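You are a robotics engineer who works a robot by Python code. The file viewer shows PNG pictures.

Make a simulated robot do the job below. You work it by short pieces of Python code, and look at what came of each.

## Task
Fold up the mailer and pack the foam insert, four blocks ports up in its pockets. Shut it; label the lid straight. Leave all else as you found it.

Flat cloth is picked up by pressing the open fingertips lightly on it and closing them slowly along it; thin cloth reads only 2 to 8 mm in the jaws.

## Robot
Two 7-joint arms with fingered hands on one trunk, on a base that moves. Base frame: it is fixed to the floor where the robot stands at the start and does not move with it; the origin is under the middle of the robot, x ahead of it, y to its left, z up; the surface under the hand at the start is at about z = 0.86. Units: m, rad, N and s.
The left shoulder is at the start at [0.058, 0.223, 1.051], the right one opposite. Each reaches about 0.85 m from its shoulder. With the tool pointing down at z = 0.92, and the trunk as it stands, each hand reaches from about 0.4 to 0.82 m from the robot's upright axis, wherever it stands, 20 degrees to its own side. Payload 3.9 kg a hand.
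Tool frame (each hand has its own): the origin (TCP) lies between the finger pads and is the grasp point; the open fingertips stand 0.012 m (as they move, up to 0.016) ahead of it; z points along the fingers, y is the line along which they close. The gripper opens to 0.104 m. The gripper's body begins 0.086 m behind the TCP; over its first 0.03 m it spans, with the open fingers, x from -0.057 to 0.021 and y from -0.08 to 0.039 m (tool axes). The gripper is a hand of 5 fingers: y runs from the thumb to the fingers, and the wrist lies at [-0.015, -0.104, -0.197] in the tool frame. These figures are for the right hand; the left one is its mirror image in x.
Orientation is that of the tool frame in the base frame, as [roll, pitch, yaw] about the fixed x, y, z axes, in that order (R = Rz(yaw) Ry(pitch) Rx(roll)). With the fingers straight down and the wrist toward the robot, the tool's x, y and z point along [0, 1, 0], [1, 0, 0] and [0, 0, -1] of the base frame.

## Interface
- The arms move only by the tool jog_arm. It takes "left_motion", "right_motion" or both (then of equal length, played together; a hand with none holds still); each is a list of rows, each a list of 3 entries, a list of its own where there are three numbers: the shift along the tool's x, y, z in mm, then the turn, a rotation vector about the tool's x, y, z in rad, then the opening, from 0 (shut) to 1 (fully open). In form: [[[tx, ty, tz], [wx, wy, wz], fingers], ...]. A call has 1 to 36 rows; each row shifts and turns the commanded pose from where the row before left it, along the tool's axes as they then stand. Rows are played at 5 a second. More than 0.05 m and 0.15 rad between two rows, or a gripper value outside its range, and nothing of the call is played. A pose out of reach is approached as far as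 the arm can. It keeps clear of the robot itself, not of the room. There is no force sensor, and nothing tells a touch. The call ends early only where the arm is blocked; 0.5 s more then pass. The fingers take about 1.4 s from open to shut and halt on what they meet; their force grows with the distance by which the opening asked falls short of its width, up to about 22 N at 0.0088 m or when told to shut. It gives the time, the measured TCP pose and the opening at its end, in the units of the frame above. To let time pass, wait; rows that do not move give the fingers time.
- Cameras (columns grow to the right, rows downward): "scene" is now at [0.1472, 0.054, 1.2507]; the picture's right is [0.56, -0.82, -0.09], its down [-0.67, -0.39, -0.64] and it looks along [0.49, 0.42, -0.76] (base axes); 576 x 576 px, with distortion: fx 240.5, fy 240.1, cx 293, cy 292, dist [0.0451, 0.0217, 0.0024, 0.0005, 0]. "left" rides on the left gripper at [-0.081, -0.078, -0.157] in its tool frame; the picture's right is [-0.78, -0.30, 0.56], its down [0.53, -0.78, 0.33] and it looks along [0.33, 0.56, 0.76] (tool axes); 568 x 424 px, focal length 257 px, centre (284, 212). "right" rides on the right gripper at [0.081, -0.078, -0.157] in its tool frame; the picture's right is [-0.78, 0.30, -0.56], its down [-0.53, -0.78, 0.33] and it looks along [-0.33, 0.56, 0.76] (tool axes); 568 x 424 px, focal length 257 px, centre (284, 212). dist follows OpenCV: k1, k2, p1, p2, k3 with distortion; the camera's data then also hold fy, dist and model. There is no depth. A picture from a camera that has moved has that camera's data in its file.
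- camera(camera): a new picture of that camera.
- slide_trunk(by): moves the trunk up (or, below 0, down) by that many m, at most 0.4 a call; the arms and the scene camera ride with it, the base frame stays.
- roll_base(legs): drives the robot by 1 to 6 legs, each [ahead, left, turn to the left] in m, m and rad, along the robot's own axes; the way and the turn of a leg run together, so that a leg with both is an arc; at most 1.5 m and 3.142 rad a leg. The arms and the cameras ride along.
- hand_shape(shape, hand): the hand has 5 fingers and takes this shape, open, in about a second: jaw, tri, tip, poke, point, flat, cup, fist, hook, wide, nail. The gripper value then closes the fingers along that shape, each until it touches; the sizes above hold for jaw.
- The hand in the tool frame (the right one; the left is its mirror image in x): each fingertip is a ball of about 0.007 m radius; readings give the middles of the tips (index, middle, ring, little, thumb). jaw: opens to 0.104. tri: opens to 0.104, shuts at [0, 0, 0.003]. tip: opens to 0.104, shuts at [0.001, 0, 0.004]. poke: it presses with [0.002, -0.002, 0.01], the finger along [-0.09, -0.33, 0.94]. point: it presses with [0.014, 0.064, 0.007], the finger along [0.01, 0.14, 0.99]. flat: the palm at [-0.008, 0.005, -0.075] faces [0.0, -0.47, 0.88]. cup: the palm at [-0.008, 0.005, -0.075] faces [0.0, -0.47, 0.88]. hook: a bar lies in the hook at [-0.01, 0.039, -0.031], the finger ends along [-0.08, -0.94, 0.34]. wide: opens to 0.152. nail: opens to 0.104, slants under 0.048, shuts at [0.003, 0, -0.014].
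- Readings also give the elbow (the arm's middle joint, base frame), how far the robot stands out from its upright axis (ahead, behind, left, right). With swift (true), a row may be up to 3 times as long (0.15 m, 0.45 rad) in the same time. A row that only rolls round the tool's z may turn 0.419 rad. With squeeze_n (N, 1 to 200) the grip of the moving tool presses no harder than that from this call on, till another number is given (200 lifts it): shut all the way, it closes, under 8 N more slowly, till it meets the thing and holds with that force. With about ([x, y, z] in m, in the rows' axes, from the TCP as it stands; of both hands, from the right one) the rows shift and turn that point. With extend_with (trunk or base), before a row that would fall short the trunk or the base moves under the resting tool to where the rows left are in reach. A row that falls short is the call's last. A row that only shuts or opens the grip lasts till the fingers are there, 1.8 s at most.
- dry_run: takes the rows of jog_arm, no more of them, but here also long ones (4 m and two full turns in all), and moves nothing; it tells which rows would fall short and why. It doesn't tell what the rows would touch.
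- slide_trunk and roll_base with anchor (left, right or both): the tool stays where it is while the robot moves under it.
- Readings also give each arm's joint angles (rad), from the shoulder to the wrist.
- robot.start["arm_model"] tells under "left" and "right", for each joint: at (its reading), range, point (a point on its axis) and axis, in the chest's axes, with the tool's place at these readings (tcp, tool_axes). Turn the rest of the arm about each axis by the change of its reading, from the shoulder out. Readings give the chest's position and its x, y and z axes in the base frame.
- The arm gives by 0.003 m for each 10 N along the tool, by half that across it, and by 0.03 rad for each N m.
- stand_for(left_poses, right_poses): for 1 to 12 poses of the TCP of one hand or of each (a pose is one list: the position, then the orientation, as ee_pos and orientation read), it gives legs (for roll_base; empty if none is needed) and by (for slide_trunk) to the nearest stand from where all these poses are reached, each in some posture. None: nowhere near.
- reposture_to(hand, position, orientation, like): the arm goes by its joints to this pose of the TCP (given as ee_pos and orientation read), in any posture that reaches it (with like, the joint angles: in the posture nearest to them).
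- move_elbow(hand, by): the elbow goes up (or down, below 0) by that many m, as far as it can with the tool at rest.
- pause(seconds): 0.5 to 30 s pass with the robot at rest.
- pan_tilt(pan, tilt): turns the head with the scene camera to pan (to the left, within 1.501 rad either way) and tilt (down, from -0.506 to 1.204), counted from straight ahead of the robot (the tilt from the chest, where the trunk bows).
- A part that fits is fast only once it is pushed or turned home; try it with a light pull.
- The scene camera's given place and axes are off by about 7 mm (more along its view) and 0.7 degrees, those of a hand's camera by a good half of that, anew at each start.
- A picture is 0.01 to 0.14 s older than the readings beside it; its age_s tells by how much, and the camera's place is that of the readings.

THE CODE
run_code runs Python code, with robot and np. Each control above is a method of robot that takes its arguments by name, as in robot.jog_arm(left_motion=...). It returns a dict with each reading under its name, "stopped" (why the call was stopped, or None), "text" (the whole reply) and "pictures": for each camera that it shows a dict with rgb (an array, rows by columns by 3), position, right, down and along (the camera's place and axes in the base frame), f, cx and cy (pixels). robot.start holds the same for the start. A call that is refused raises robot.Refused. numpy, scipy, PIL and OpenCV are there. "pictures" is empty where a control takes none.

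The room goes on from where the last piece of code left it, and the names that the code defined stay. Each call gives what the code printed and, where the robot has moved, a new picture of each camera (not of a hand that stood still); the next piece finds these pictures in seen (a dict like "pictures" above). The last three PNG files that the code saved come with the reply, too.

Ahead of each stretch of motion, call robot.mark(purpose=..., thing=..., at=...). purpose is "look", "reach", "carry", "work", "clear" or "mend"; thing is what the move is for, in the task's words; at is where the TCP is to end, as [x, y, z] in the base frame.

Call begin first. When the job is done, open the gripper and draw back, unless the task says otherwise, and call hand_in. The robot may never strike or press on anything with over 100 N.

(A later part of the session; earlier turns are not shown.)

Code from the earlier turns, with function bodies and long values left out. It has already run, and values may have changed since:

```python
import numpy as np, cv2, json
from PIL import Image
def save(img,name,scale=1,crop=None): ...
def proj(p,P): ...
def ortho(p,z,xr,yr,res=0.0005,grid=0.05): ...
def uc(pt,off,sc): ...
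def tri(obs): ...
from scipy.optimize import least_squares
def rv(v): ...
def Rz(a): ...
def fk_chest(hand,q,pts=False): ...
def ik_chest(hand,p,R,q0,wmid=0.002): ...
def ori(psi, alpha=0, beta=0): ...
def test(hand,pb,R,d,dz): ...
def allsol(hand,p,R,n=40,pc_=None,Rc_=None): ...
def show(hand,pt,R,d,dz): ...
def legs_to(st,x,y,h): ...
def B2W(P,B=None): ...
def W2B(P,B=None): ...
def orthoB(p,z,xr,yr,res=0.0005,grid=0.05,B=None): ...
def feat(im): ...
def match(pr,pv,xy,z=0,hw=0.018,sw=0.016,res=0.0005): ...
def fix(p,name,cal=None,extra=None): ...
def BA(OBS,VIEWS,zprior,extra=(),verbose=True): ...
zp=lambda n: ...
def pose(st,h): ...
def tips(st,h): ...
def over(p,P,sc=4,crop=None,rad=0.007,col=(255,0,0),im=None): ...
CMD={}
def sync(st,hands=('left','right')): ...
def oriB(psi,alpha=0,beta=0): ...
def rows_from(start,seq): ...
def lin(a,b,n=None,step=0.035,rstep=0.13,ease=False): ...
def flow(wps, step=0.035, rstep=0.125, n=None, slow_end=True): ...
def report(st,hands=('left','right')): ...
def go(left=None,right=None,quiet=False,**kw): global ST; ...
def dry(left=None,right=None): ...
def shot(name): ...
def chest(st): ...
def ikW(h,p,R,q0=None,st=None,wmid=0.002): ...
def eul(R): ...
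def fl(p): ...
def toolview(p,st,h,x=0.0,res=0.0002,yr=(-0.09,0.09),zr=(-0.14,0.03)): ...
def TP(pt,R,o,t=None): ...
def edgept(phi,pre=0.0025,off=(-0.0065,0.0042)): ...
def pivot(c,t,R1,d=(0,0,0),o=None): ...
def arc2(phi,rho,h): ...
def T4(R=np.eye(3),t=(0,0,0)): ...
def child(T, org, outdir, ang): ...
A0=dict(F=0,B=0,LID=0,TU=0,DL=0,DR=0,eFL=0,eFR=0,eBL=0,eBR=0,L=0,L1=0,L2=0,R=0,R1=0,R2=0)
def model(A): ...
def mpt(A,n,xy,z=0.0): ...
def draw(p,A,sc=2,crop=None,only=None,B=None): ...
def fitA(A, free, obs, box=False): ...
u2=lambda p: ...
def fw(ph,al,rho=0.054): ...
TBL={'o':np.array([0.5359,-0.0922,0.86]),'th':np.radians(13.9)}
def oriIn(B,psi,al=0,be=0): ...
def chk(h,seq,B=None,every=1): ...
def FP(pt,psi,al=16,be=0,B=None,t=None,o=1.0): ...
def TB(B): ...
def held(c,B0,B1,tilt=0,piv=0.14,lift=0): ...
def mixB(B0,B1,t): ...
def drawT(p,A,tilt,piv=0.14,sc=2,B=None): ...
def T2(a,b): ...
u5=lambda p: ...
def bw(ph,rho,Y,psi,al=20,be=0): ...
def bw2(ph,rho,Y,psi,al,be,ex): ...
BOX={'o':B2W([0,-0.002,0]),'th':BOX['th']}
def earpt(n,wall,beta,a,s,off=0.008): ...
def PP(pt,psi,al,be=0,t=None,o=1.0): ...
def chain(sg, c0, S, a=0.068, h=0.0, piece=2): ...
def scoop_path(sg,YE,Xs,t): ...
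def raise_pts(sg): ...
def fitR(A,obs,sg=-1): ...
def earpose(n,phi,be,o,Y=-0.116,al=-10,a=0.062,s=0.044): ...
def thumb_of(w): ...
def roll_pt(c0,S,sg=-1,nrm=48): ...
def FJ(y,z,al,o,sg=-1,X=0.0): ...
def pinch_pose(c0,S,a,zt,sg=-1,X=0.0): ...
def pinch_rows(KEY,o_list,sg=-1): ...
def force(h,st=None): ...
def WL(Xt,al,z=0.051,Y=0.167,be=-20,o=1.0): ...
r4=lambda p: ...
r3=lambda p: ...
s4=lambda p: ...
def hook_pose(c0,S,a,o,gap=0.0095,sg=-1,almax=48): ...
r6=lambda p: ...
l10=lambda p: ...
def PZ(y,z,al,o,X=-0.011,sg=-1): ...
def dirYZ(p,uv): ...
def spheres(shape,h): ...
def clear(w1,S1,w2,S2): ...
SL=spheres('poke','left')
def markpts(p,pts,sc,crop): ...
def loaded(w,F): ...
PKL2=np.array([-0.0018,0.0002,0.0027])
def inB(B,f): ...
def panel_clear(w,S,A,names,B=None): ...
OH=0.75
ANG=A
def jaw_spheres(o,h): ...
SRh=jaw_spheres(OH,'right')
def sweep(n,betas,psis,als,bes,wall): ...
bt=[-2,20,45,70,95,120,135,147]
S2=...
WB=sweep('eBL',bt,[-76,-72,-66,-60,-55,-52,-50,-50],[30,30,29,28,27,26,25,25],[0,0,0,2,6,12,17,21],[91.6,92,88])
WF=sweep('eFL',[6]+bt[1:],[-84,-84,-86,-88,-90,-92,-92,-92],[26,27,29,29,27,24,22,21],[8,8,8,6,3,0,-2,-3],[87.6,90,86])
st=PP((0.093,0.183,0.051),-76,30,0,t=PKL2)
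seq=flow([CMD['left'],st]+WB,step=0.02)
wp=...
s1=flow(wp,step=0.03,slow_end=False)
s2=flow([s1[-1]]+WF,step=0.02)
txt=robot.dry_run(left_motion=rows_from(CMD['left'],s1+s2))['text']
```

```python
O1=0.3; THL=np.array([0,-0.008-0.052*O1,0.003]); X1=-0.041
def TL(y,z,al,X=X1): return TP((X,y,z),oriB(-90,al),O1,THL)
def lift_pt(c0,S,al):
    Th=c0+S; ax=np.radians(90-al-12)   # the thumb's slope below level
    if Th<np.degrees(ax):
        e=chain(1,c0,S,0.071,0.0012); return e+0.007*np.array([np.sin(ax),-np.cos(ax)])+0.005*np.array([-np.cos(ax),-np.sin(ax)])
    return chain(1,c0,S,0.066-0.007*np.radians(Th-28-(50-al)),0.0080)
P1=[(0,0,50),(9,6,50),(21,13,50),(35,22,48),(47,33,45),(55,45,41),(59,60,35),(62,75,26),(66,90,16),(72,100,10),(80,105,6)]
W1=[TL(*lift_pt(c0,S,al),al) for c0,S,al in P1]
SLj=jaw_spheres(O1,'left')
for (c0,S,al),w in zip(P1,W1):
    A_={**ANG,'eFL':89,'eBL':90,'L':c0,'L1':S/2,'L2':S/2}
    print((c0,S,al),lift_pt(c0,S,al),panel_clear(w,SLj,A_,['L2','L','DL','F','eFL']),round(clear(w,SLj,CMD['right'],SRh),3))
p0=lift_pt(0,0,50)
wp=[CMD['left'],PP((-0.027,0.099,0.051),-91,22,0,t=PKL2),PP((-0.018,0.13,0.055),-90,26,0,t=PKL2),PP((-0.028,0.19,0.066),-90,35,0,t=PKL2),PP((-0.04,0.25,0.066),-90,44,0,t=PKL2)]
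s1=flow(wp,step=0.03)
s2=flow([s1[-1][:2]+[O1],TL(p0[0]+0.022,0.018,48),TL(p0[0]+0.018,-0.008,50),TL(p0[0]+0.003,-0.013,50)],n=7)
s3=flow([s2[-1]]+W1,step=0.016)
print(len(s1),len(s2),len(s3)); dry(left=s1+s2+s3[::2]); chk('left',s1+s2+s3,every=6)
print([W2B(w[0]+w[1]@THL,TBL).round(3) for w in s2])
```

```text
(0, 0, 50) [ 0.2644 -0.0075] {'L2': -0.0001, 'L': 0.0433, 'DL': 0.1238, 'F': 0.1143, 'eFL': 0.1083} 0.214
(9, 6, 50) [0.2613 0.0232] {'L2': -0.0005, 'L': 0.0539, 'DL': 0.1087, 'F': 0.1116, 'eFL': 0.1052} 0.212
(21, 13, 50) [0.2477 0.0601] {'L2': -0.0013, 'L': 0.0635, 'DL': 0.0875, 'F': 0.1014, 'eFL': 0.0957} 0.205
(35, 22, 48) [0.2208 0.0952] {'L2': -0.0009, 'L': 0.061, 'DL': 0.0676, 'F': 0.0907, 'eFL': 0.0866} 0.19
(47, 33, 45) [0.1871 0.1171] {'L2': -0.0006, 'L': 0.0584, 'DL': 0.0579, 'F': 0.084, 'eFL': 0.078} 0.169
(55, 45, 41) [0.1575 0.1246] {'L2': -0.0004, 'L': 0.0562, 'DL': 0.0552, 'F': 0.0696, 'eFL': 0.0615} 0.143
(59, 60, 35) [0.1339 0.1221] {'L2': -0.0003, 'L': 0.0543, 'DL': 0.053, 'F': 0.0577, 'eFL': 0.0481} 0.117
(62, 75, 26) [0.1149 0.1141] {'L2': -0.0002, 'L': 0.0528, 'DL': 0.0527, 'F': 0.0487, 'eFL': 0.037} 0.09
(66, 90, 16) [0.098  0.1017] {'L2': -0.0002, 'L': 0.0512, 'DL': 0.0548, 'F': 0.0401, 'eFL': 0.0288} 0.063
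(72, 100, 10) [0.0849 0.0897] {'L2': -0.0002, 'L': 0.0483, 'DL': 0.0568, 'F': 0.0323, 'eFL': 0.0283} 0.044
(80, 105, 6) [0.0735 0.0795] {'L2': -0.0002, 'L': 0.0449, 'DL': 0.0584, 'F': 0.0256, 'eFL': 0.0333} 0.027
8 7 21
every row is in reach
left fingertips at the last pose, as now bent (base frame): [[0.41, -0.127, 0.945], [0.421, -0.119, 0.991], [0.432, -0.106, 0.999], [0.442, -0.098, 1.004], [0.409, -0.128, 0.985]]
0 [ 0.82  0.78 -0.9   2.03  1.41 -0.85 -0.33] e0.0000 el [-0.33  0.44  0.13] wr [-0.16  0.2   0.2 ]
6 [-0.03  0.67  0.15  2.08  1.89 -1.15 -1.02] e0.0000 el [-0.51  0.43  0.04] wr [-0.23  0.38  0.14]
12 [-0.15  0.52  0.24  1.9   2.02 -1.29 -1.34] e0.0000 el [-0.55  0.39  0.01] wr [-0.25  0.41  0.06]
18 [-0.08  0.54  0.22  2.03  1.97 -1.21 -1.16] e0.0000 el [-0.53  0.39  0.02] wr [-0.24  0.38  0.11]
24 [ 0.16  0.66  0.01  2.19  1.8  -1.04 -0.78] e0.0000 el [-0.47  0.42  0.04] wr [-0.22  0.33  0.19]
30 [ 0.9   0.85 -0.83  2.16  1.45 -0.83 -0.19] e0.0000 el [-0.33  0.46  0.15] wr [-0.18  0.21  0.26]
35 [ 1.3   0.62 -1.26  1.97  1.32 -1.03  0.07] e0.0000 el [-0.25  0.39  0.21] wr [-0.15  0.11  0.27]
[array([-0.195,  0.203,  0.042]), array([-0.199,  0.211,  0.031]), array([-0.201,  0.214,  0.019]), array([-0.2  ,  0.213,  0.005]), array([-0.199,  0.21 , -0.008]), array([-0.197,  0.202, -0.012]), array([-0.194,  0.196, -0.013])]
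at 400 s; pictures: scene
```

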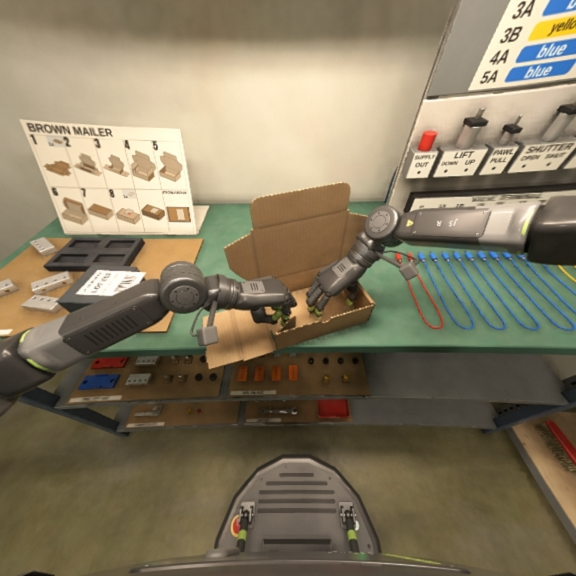

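```python
for w in s2:
    P=W2B(SLj[:,:3]@w[1].T+w[0],TBL); low=P[:,2]-SLj[:,3]<0.006
    print(round((P[low,0]+SLj[low,3]).max(),3) if low.any() else None,end=' ')
robot.mark(purpose='reach',thing='left side wall of the mailer',at=list(map(float,s2[-1][0])))
cr=CMD['right']; firm=[cr[0]-[0,0,0.002],cr[1],cr[2]]
go(left=s1,right=[firm])
ST=robot.hand_shape(shape='jaw',hand='left'); CMD['left'][2]=1.0
go(left=s2); print(W2B(tips(ST,'left'))[4],force('right'),force('left'))
pl=shot('left'); pr=shot('right'); ps=shot('scene')
A={**ANG,'eBL':90,'eFL':88}
save(draw(ps,A,4,(130,160,400,390)),'s.png',1); save(draw(pr,A,4,(270,20,460,220),only=['eFL','eBL','F','base','L']),'r.png',1); save(draw(pl,A,2,only=['eFL','eBL','L']),'l.png',1)
```

```text
None None None -0.193 -0.192 -0.189 -0.187 left tcpB [-0.0372  0.2526  0.0677] err mm [ 1.   0.6 -0.1] rot [ 0.004 -0.005  0.003] open 0.0 idx [-0.0401  0.2509  0.0652] thb [-0.0436  0.2827  0.0941] q [ 0.01  1.3  -0.32  2.08  2.68 -0.64 -1.65]
right tcpB [-0.0222 -0.0514  0.0137] err mm [1.5 1.8 6.2] rot [ 0.005 -0.004  0.004] open 0.0776 idx [-0.0305 -0.0075  0.0102] thb [-0.0191 -0.0983  0.0103] q [ 1.76  0.54 -2.06  1.41 -0.66  1.02  1.63]
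left tcpB [-0.0397  0.2553  0.0078] err mm [1.3 0.8 0.8] rot [ 0. -0. -0.] open 0.0301 idx [-0.0457  0.2409  0.0211] thb [-0.0393  0.266  -0.0068] q [-0.14  0.95 -0.15  1.9   2.46 -0.87 -1.67]
[-0.0393  0.266  -0.0068] [ 9.6 12.3 20.7] [8.7 2.5 2.9]
at 406 s; pictures: scene, left, s.png, r.png, l.png
```

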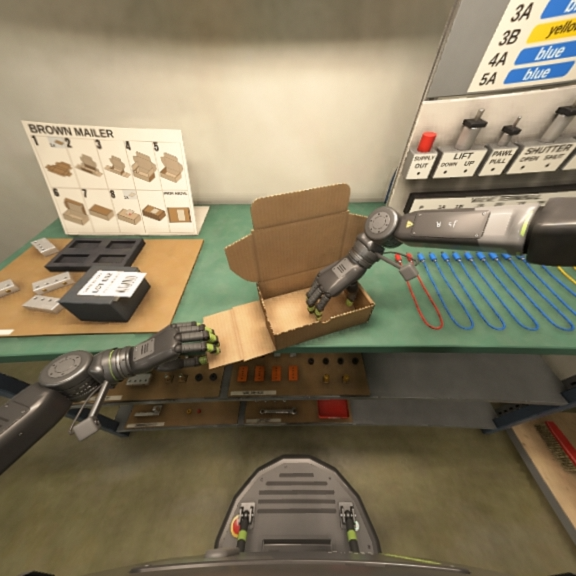

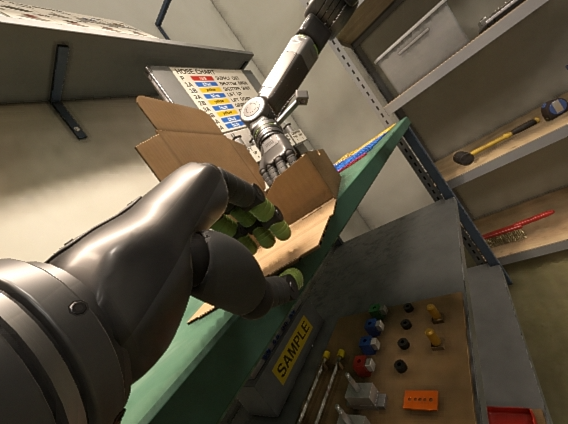

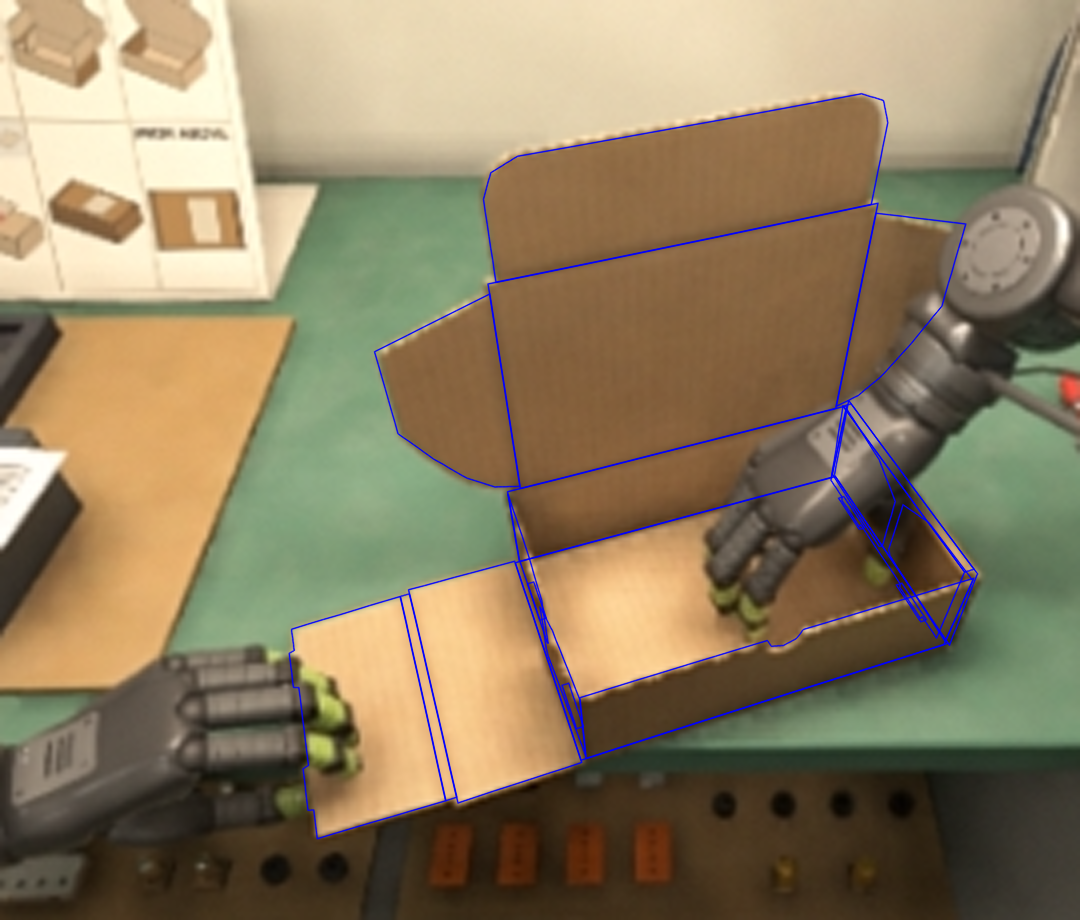

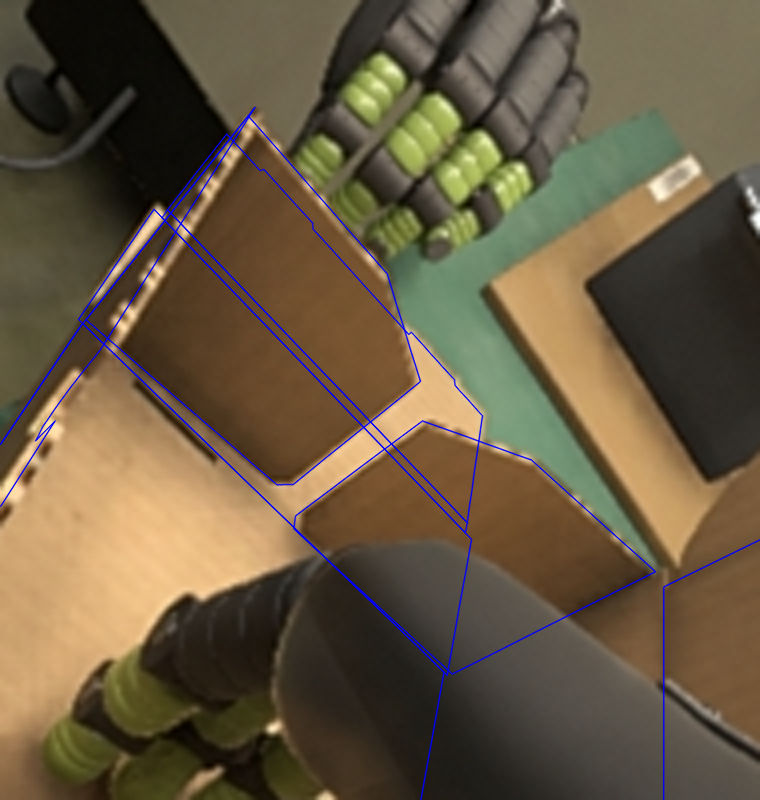

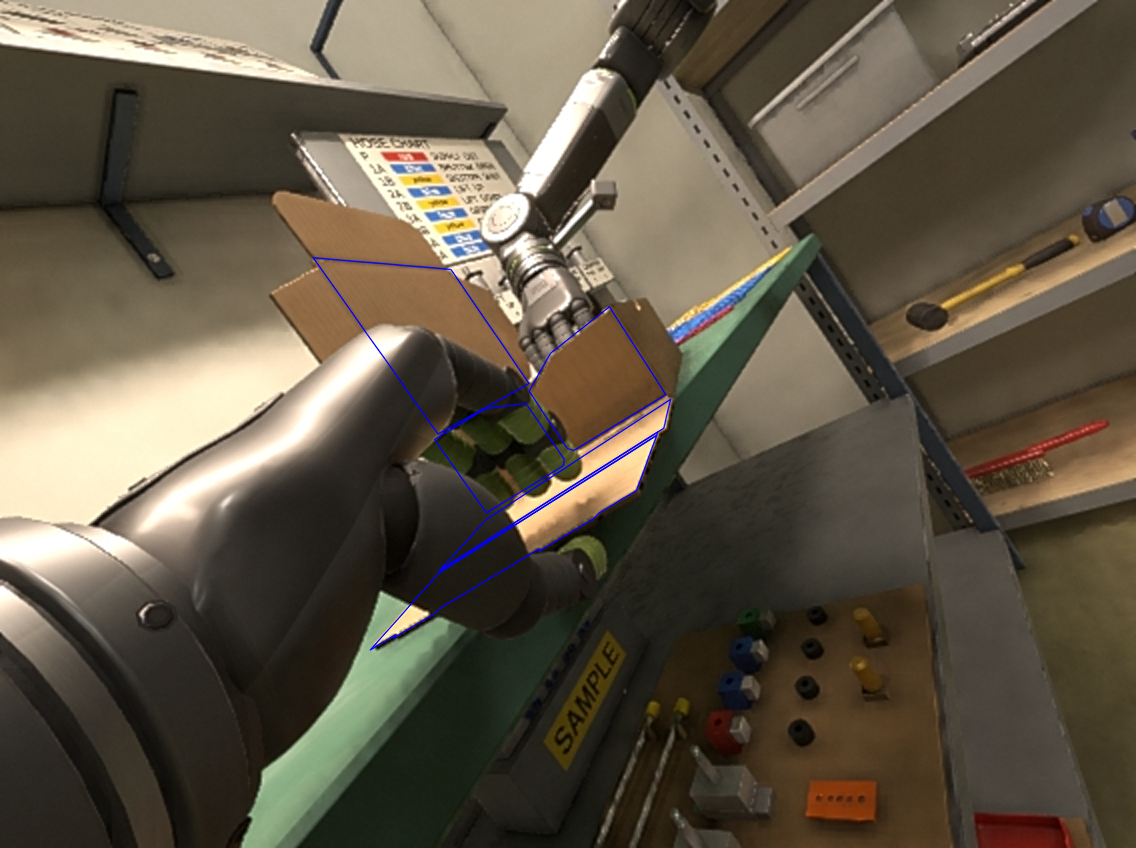

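```python
import inspect
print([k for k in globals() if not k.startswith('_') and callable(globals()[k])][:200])
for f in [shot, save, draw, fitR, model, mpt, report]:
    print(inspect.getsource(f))
for w in s3: print(np.round(W2B(w[0]+w[1]@THL),4), np.round(w[2],2))
print(ANG)
p=robot.camera(camera='scene')['pictures']['scene']; save(p['rgb'],'sc.png',2)
p=robot.camera(camera='left')['pictures']['left']; save(p['rgb'],'lf.png',2)
p=robot.camera(camera='right')['pictures']['right']; save(p['rgb'],'rt.png',2)
```

```text
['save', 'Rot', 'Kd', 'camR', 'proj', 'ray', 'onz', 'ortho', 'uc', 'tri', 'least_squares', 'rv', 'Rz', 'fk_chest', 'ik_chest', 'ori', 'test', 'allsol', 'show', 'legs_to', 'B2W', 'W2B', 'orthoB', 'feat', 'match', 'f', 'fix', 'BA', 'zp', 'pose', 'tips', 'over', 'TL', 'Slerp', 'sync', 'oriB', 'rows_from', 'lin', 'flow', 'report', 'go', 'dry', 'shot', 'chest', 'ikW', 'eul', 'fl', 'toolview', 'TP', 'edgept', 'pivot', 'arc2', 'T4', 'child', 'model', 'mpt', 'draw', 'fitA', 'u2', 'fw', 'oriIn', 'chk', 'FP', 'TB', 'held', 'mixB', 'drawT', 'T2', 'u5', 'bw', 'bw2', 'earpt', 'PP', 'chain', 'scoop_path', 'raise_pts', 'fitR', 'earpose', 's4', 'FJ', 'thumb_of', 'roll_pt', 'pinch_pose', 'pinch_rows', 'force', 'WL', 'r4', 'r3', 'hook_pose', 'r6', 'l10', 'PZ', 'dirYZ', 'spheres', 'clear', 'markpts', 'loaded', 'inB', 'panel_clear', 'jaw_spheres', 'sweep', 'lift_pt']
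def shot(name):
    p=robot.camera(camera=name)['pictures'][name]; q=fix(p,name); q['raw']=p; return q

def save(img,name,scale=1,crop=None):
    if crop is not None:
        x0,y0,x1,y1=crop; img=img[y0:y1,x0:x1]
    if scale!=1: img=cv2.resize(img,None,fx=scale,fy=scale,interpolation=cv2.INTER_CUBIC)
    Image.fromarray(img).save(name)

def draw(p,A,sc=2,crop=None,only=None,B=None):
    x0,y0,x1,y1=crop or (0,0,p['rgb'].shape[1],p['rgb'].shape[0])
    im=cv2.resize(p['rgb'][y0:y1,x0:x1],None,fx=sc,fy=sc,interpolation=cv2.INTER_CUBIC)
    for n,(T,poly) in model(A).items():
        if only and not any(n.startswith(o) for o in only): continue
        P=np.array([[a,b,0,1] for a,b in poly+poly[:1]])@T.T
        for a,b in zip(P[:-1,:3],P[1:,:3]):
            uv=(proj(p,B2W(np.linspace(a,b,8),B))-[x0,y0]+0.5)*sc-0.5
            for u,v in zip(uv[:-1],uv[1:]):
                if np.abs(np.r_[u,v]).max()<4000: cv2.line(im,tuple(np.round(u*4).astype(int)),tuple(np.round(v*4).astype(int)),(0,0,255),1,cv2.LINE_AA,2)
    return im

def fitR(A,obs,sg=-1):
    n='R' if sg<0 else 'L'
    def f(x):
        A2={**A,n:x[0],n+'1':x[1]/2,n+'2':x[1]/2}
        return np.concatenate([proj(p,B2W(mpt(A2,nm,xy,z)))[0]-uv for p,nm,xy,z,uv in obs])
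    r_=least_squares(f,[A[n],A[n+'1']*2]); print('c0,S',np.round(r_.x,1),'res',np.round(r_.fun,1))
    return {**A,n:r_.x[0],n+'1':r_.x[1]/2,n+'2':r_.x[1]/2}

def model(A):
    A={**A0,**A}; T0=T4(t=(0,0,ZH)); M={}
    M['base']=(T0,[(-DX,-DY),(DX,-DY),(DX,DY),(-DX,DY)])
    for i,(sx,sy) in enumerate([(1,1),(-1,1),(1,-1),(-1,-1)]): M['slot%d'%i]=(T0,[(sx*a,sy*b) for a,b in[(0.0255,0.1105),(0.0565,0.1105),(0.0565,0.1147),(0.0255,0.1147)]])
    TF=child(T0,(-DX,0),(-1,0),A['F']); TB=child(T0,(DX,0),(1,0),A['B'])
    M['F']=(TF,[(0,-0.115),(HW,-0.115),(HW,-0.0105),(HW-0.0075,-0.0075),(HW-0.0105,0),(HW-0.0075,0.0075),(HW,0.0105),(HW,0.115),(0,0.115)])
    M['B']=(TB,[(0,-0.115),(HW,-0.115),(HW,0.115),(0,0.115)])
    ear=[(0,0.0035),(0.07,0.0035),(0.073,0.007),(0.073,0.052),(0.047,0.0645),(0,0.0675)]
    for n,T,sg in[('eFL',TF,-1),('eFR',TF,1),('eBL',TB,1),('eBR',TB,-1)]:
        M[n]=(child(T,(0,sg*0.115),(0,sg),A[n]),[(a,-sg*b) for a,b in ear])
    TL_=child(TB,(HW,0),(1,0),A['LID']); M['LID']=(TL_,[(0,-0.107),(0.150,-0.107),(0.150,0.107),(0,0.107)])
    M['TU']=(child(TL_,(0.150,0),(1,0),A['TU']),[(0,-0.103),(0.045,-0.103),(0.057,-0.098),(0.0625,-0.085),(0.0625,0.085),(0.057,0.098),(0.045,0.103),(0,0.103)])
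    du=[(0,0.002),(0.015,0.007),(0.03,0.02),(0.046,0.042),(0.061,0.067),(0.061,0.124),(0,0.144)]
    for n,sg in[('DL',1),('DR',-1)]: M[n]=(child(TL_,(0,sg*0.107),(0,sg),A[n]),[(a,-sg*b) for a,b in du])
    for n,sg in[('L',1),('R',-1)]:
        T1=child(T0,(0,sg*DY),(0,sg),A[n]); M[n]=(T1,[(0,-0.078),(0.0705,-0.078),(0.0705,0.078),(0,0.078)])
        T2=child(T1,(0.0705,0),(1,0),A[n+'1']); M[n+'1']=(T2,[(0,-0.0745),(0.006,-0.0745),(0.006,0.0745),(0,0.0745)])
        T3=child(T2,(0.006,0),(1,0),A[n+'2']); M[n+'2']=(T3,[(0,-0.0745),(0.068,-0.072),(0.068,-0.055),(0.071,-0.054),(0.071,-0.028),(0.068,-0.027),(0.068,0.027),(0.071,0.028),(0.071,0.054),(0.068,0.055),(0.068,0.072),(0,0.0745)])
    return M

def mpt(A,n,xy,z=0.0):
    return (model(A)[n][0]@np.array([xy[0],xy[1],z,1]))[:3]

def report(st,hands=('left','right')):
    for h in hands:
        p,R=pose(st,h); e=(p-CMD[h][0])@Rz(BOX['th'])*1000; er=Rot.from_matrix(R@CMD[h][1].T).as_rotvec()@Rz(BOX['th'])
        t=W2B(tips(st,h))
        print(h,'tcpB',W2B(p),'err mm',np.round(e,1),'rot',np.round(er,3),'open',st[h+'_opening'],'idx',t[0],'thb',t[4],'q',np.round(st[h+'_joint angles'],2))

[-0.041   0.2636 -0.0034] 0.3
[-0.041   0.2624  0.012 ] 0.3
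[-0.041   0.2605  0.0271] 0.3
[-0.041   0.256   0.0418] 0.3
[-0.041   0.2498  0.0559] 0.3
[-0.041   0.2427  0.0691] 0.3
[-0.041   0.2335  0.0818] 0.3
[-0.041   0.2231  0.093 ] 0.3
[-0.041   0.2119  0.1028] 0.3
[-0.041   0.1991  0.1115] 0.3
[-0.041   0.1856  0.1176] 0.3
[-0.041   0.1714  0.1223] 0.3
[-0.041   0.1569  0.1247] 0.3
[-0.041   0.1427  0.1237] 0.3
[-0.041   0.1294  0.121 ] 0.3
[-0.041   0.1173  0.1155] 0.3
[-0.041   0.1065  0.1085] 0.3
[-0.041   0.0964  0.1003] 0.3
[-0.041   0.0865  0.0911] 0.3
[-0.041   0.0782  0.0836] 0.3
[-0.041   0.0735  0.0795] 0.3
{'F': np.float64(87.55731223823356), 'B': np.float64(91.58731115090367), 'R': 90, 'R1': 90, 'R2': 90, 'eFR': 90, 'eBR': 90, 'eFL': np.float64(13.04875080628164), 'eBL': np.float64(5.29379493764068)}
at 406 s; pictures: sc.png, lf.png, rt.png
```

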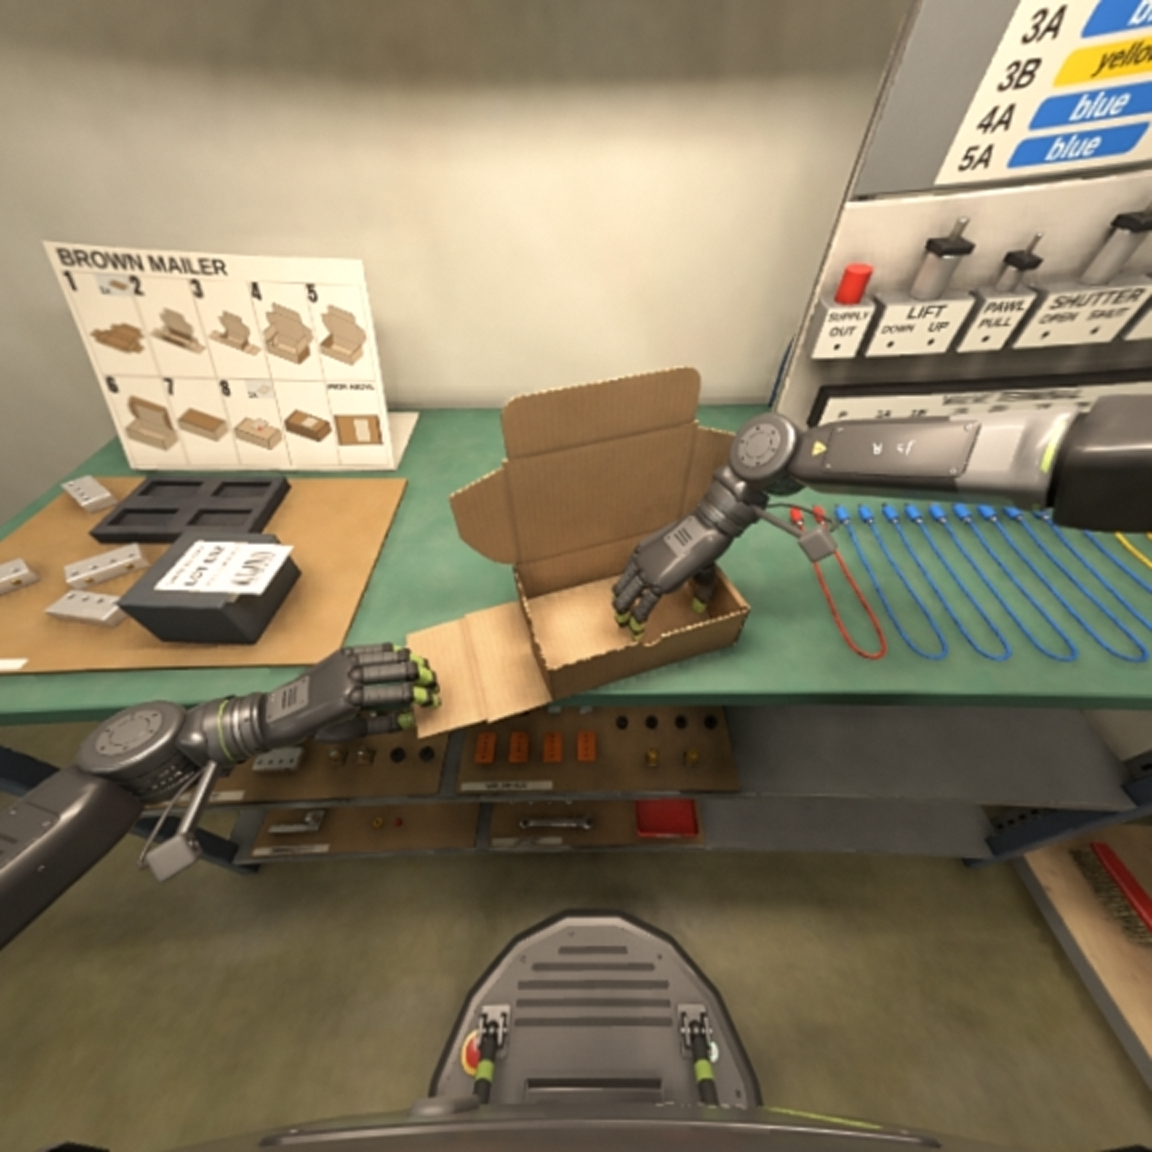

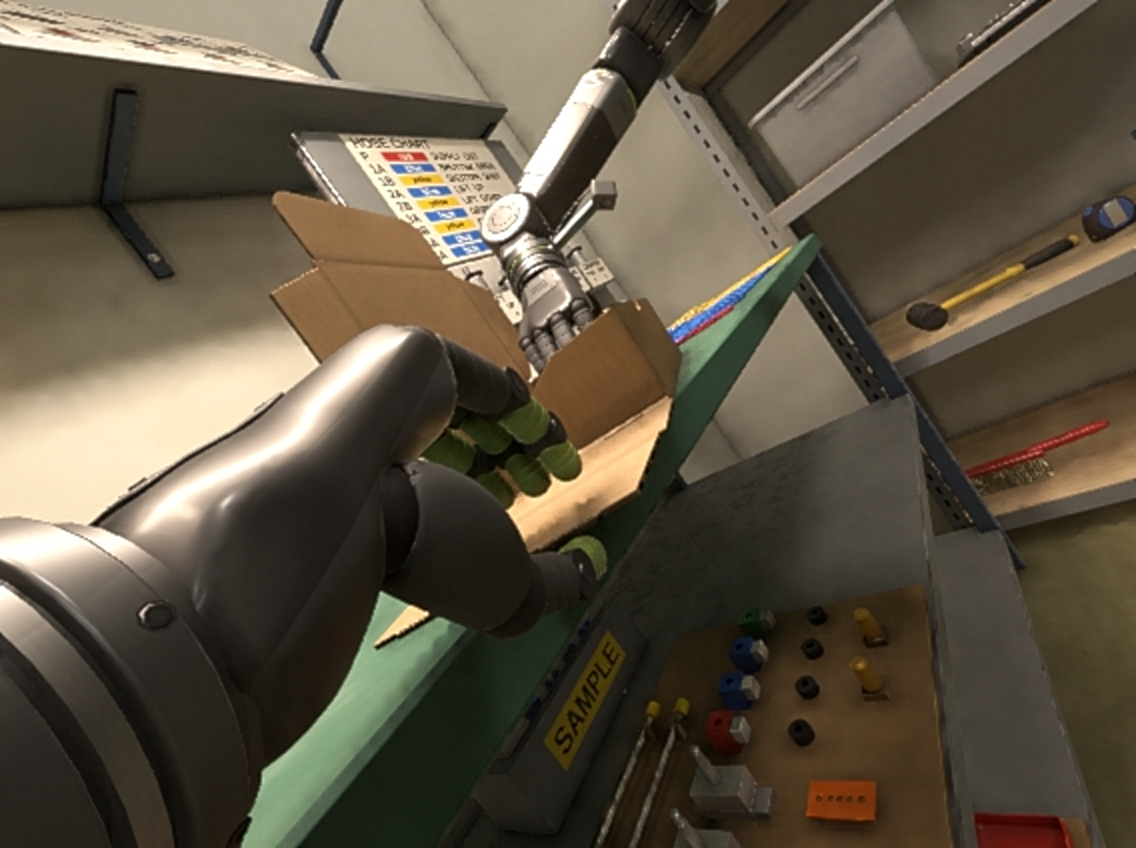

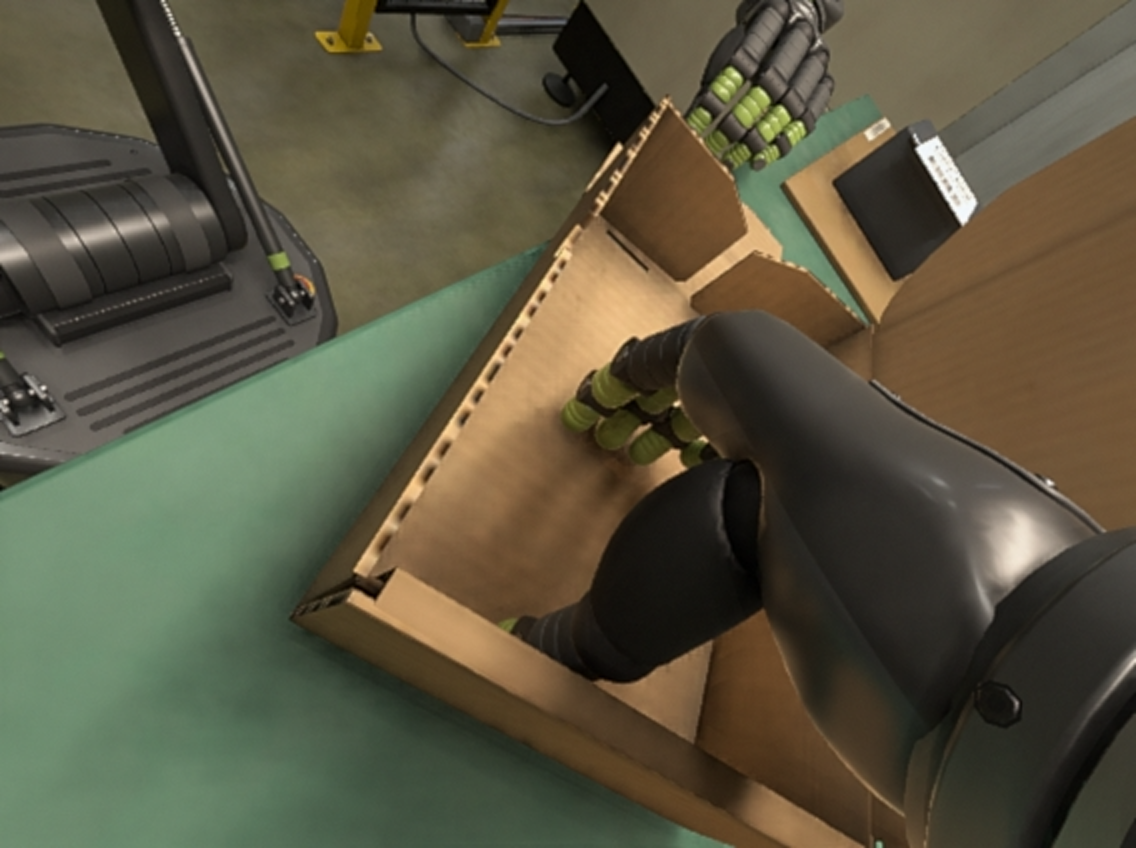

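```python
ANG.update(eFL=88,eBL=90,L=0,L1=0,L2=0)
r=robot.camera(camera='left'); print(list(r.keys()))
print(np.round(np.array(r['left_fingertips']),4), THL, r['left_opening'])
print(W2B(tips(r,'left')))
pl=shot('left'); ps=shot('scene')
Image.fromarray(draw(pl,ANG,5,(210,190,370,350),only=['L'])).save('a.png')
Image.fromarray(draw(ps,ANG,6,(170,270,310,390),only=['L','F','eFL','eBL'])).save('b.png')
print(A0)
```

```text
['stopped', 'text', 'taken', 'pictures']
Traceback (most recent call last):
  File "code125", line 3, in <module>
    print(np.round(np.array(r['left_fingertips']),4), THL, r['left_opening'])
                            ~^^^^^^^^^^^^^^^^^^^
KeyError: 'left_fingertips'
at 406 s; pictures: none, as the robot has not moved
```

```python
print(np.round(np.array(ST['left_fingertips']),4), THL, ST['left_opening'])
print(W2B(tips(ST,'left')))
pl=shot('left'); ps=shot('scene')
im=draw(pl,ANG,5,(210,190,370,350),only=['L'])
p_,R_=pose(ST,'left'); uv=proj(pl,(p_+R_@THL)[None])[0]; print(uv)
cv2.circle(im,tuple(np.round((uv-[210,190]+0.5)*5).astype(int)),4,(255,0,0),-1)
Image.fromarray(im).save('a.png')
Image.fromarray(draw(ps,ANG,6,(170,270,310,390),only=['L','F','eFL','eBL'])).save('b.png')
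print(A0)
```

```text
[[-0.006   0.0195  0.0025]
 [ 0.011   0.022   0.004 ]
 [ 0.0271  0.0234  0.    ]
 [ 0.0419  0.0252 -0.0115]
 [ 0.0004 -0.018   0.0012]] [ 0.     -0.0236  0.003 ] 0.0301
[[-0.0457  0.2409  0.0211]
 [-0.0287  0.2381  0.0221]
 [-0.0126  0.2403  0.0257]
 [ 0.0022  0.2479  0.0345]
 [-0.0393  0.266  -0.0068]]
[291.8326 285.3502]
{'F': 0, 'B': 0, 'LID': 0, 'TU': 0, 'DL': 0, 'DR': 0, 'eFL': 0, 'eFR': 0, 'eBL': 0, 'eBR': 0, 'L': 0, 'L1': 0, 'L2': 0, 'R': 0, 'R1': 0, 'R2': 0}
at 406 s; pictures: a.png, b.png
```

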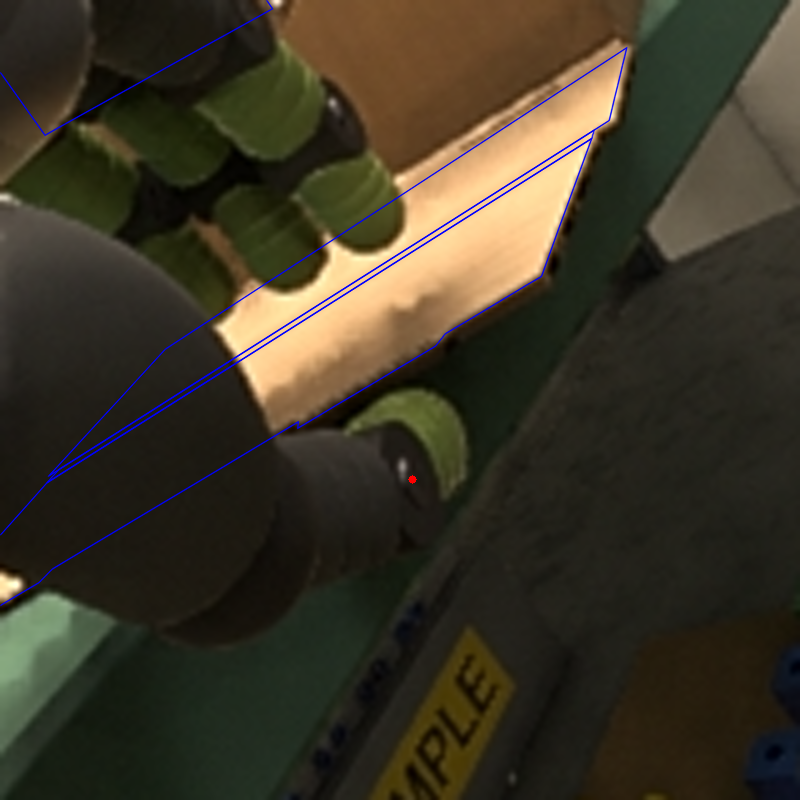

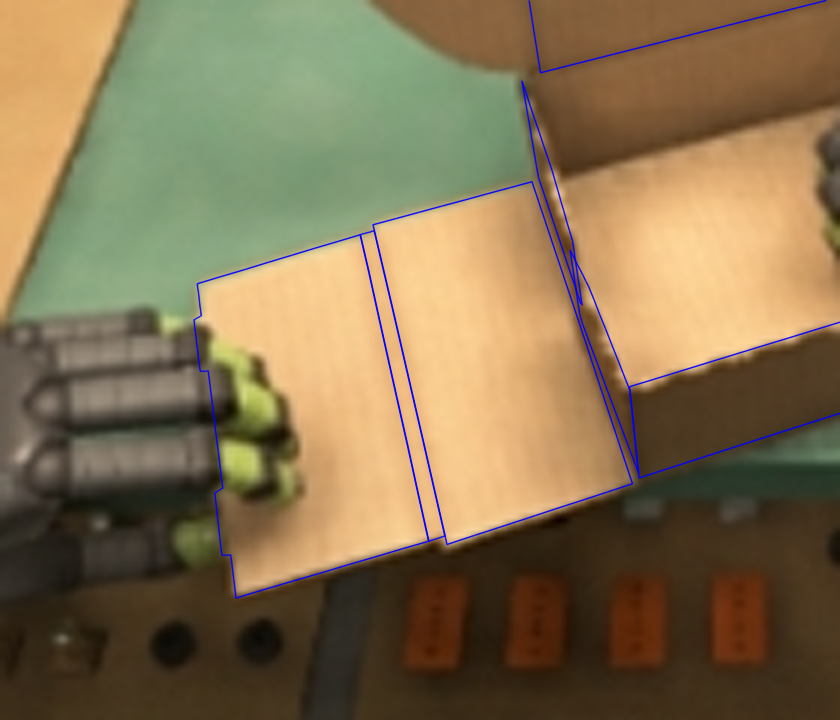

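```python
robot.mark(purpose='work',thing='mailer left side wall',at=[float(v) for v in s3[-1][0]])
go(left=s3[:10])
print(np.round(np.array(ST['left_fingertips']),4), force('left'), force('right'))
pl=shot('left'); ps=shot('scene'); pr=shot('right')
A={**ANG,'L':50,'L1':18,'L2':18}
Image.fromarray(draw(ps,A,5,(150,210,330,390),only=['L','F','eFL','eBL'])).save('b.png')
Image.fromarray(draw(pl,A,3,(170,100,450,380),only=['L','F','eFL','eBL'])).save('a.png')
```

```text
left tcpB [-0.0397  0.1864  0.13  ] err mm [ 1.3  1.6 -0.6] rot [ 0.001 -0.002 -0.   ] open 0.0287 idx [-0.046   0.1684  0.1436] thb [-0.0401  0.1989  0.1123] q [ 0.34  1.14 -0.44  2.19  2.26 -0.55 -1.1 ]
[[-0.0063  0.0223  0.0035]
 [ 0.0118  0.0222  0.0039]
 [ 0.0271  0.0234  0.    ]
 [ 0.0419  0.0252 -0.0115]
 [-0.0005 -0.0214  0.0033]] [ 8.8  8.7 -5.4] [10.  12.9 20.7]
at 409 s; pictures: scene, left, b.png, a.png
```

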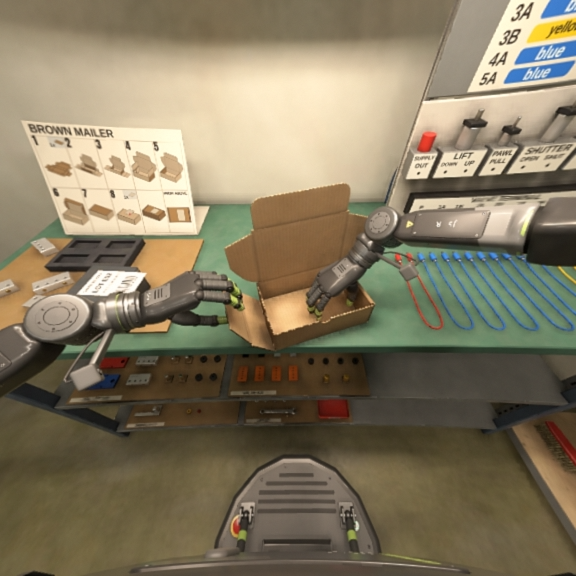

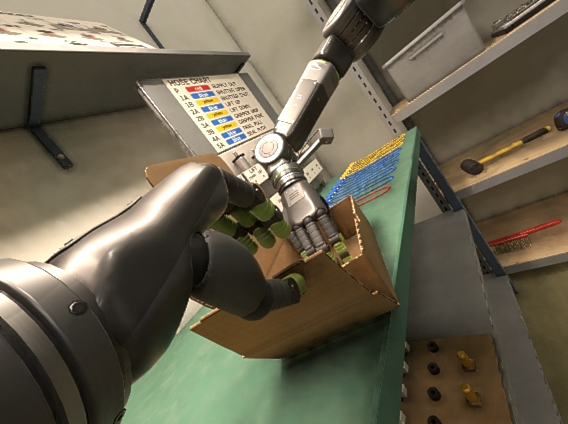

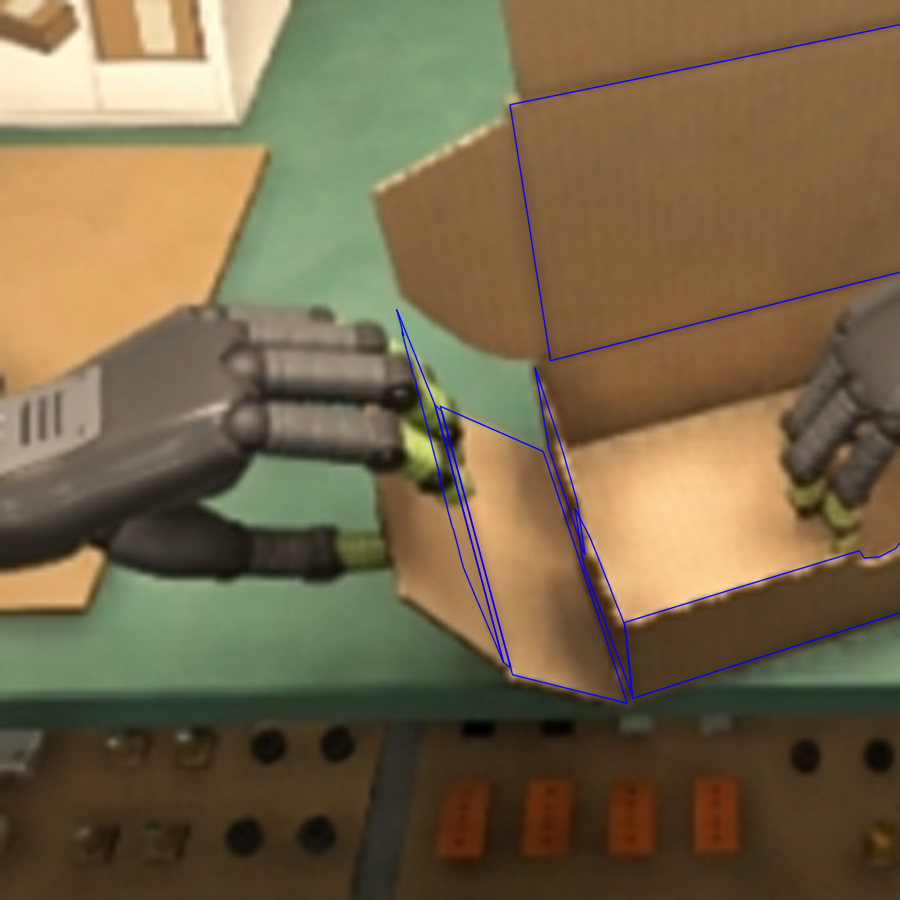

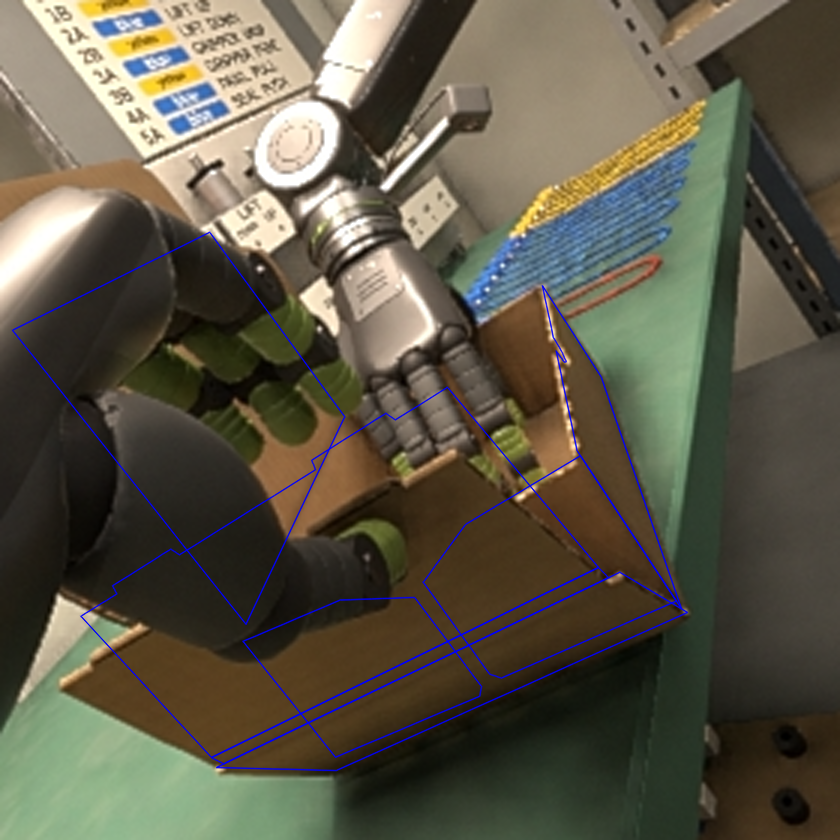

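```python
obs=[(pl,'L2',(0.068,0.072),-0.001,uc((459,456),(170,100),3)),(pl,'L2',(0.068,-0.072),-0.001,uc((62,688),(170,100),3)),
(pl,'L',(0.0705,0.078),-0.001,uc((622,578),(170,100),3)),(pl,'L',(0.0705,-0.078),-0.001,uc((218,768),(170,100),3))]
A=fitR(A,obs,1)
c0,S=A['L'],2*A['L1']
t=W2B(tips(ST,'left'))[4]
for a in (0.05,0.055,0.06,0.065,0.07): print(a,chain(1,c0,S,a,0.008))
print(t)
```

```text
c0,S [49.5 16.2] res [-0.3 -1.5 -3.4  0.7 -0.  -0.2 -0.5  1.4]
0.05 [0.195  0.1031]
0.055 [0.197  0.1076]
0.06 [0.1991 0.1122]
0.065 [0.2011 0.1168]
0.07 [0.2032 0.1213]
[-0.0401  0.1989  0.1123]
at 409 s; pictures: none, as the robot has not moved
```

```python
al_now=None
for i,w in enumerate(s3[9:]):
    pt=W2B(w[0]+w[1]@THL)[1:]
    zB=Rz(BOX['th']).T@w[1][:,2]; al=np.degrees(np.arctan2(-zB[1],-zB[2]))
    if i==0: al0=al; Th0=c0+S
    def f_(x):
        a=0.060-0.007*np.radians((x[0]+x[1]-Th0)-(al0-al))
        return chain(1,x[0],x[1],a,0.008)-pt
    r_=least_squares(lambda x:f_(x)*1000,[60,50]); print(np.round(pt,4),round(al),np.round(r_.x,1),np.round(r_.fun,2))
```

```text
[0.1991 0.1115] 46 [47.7 19.7] [-0. -0.]
[0.1856 0.1176] 45 [50.5 27.5] [-0. -0.]
[0.1714 0.1223] 43 [54.1 33.8] [ 0. -0.]
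[0.1569 0.1247] 41 [57.4 41. ] [-0. -0.]
[0.1427 0.1237] 37 [59.3 51. ] [0. 0.]
[0.1294 0.121 ] 33 [61.6 60. ] [-0. -0.]
[0.1173 0.1155] 27 [63.2 70.7] [-0. -0.]
[0.1065 0.1085] 21 [65.2 80.6] [0. 0.]
[0.0964 0.1003] 15 [68.1 89.8] [ 0. -0.]
[0.0865 0.0911] 11 [72.6 97.8] [-0.  0.]
[0.0782 0.0836] 8 [ 77.9 102.3] [-0.  0.]
[0.0735 0.0795] 6 [ 81.5 103.9] [ 0. -0.]
at 409 s; pictures: none, as the robot has not moved
```

```python
go(left=s3[10:])
print(np.round(np.array(ST['left_fingertips']),4), force('left'), force('right'))
pl=shot('left'); ps=shot('scene'); pr=shot('right')
A={**ANG,'L':81,'L1':52,'L2':52}
Image.fromarray(draw(ps,A,5,(190,210,370,390),only=['L','F','eFL','eBL'])).save('b.png')
Image.fromarray(draw(pl,A,3,(170,100,450,380),only=['L','F','eFL','eBL'])).save('a.png')
Image.fromarray(draw(pr,A,4,(230,0,450,220),only=['L','F','eFL','eBL'])).save('c.png')
```

```text
left tcpB [-0.0409  0.0498  0.0854] err mm [ 0.1 -0.5  0.5] rot [ 0.003 -0.001 -0.   ] open 0.0275 idx [-0.0465  0.027   0.0833] thb [-0.0414  0.0708  0.0799] q [ 1.22  0.59 -1.17  1.97  1.29 -1.11  0.05]
[[-0.0056  0.0225  0.0044]
 [ 0.0118  0.0222  0.0039]
 [ 0.0271  0.0234  0.    ]
 [ 0.0419  0.0252 -0.0115]
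 [-0.0005 -0.0214  0.0033]] [ 0.5 -3.5  1.8] [10.6 10.1 20.7]
at 412 s; pictures: scene, left, b.png, a.png, c.png
```

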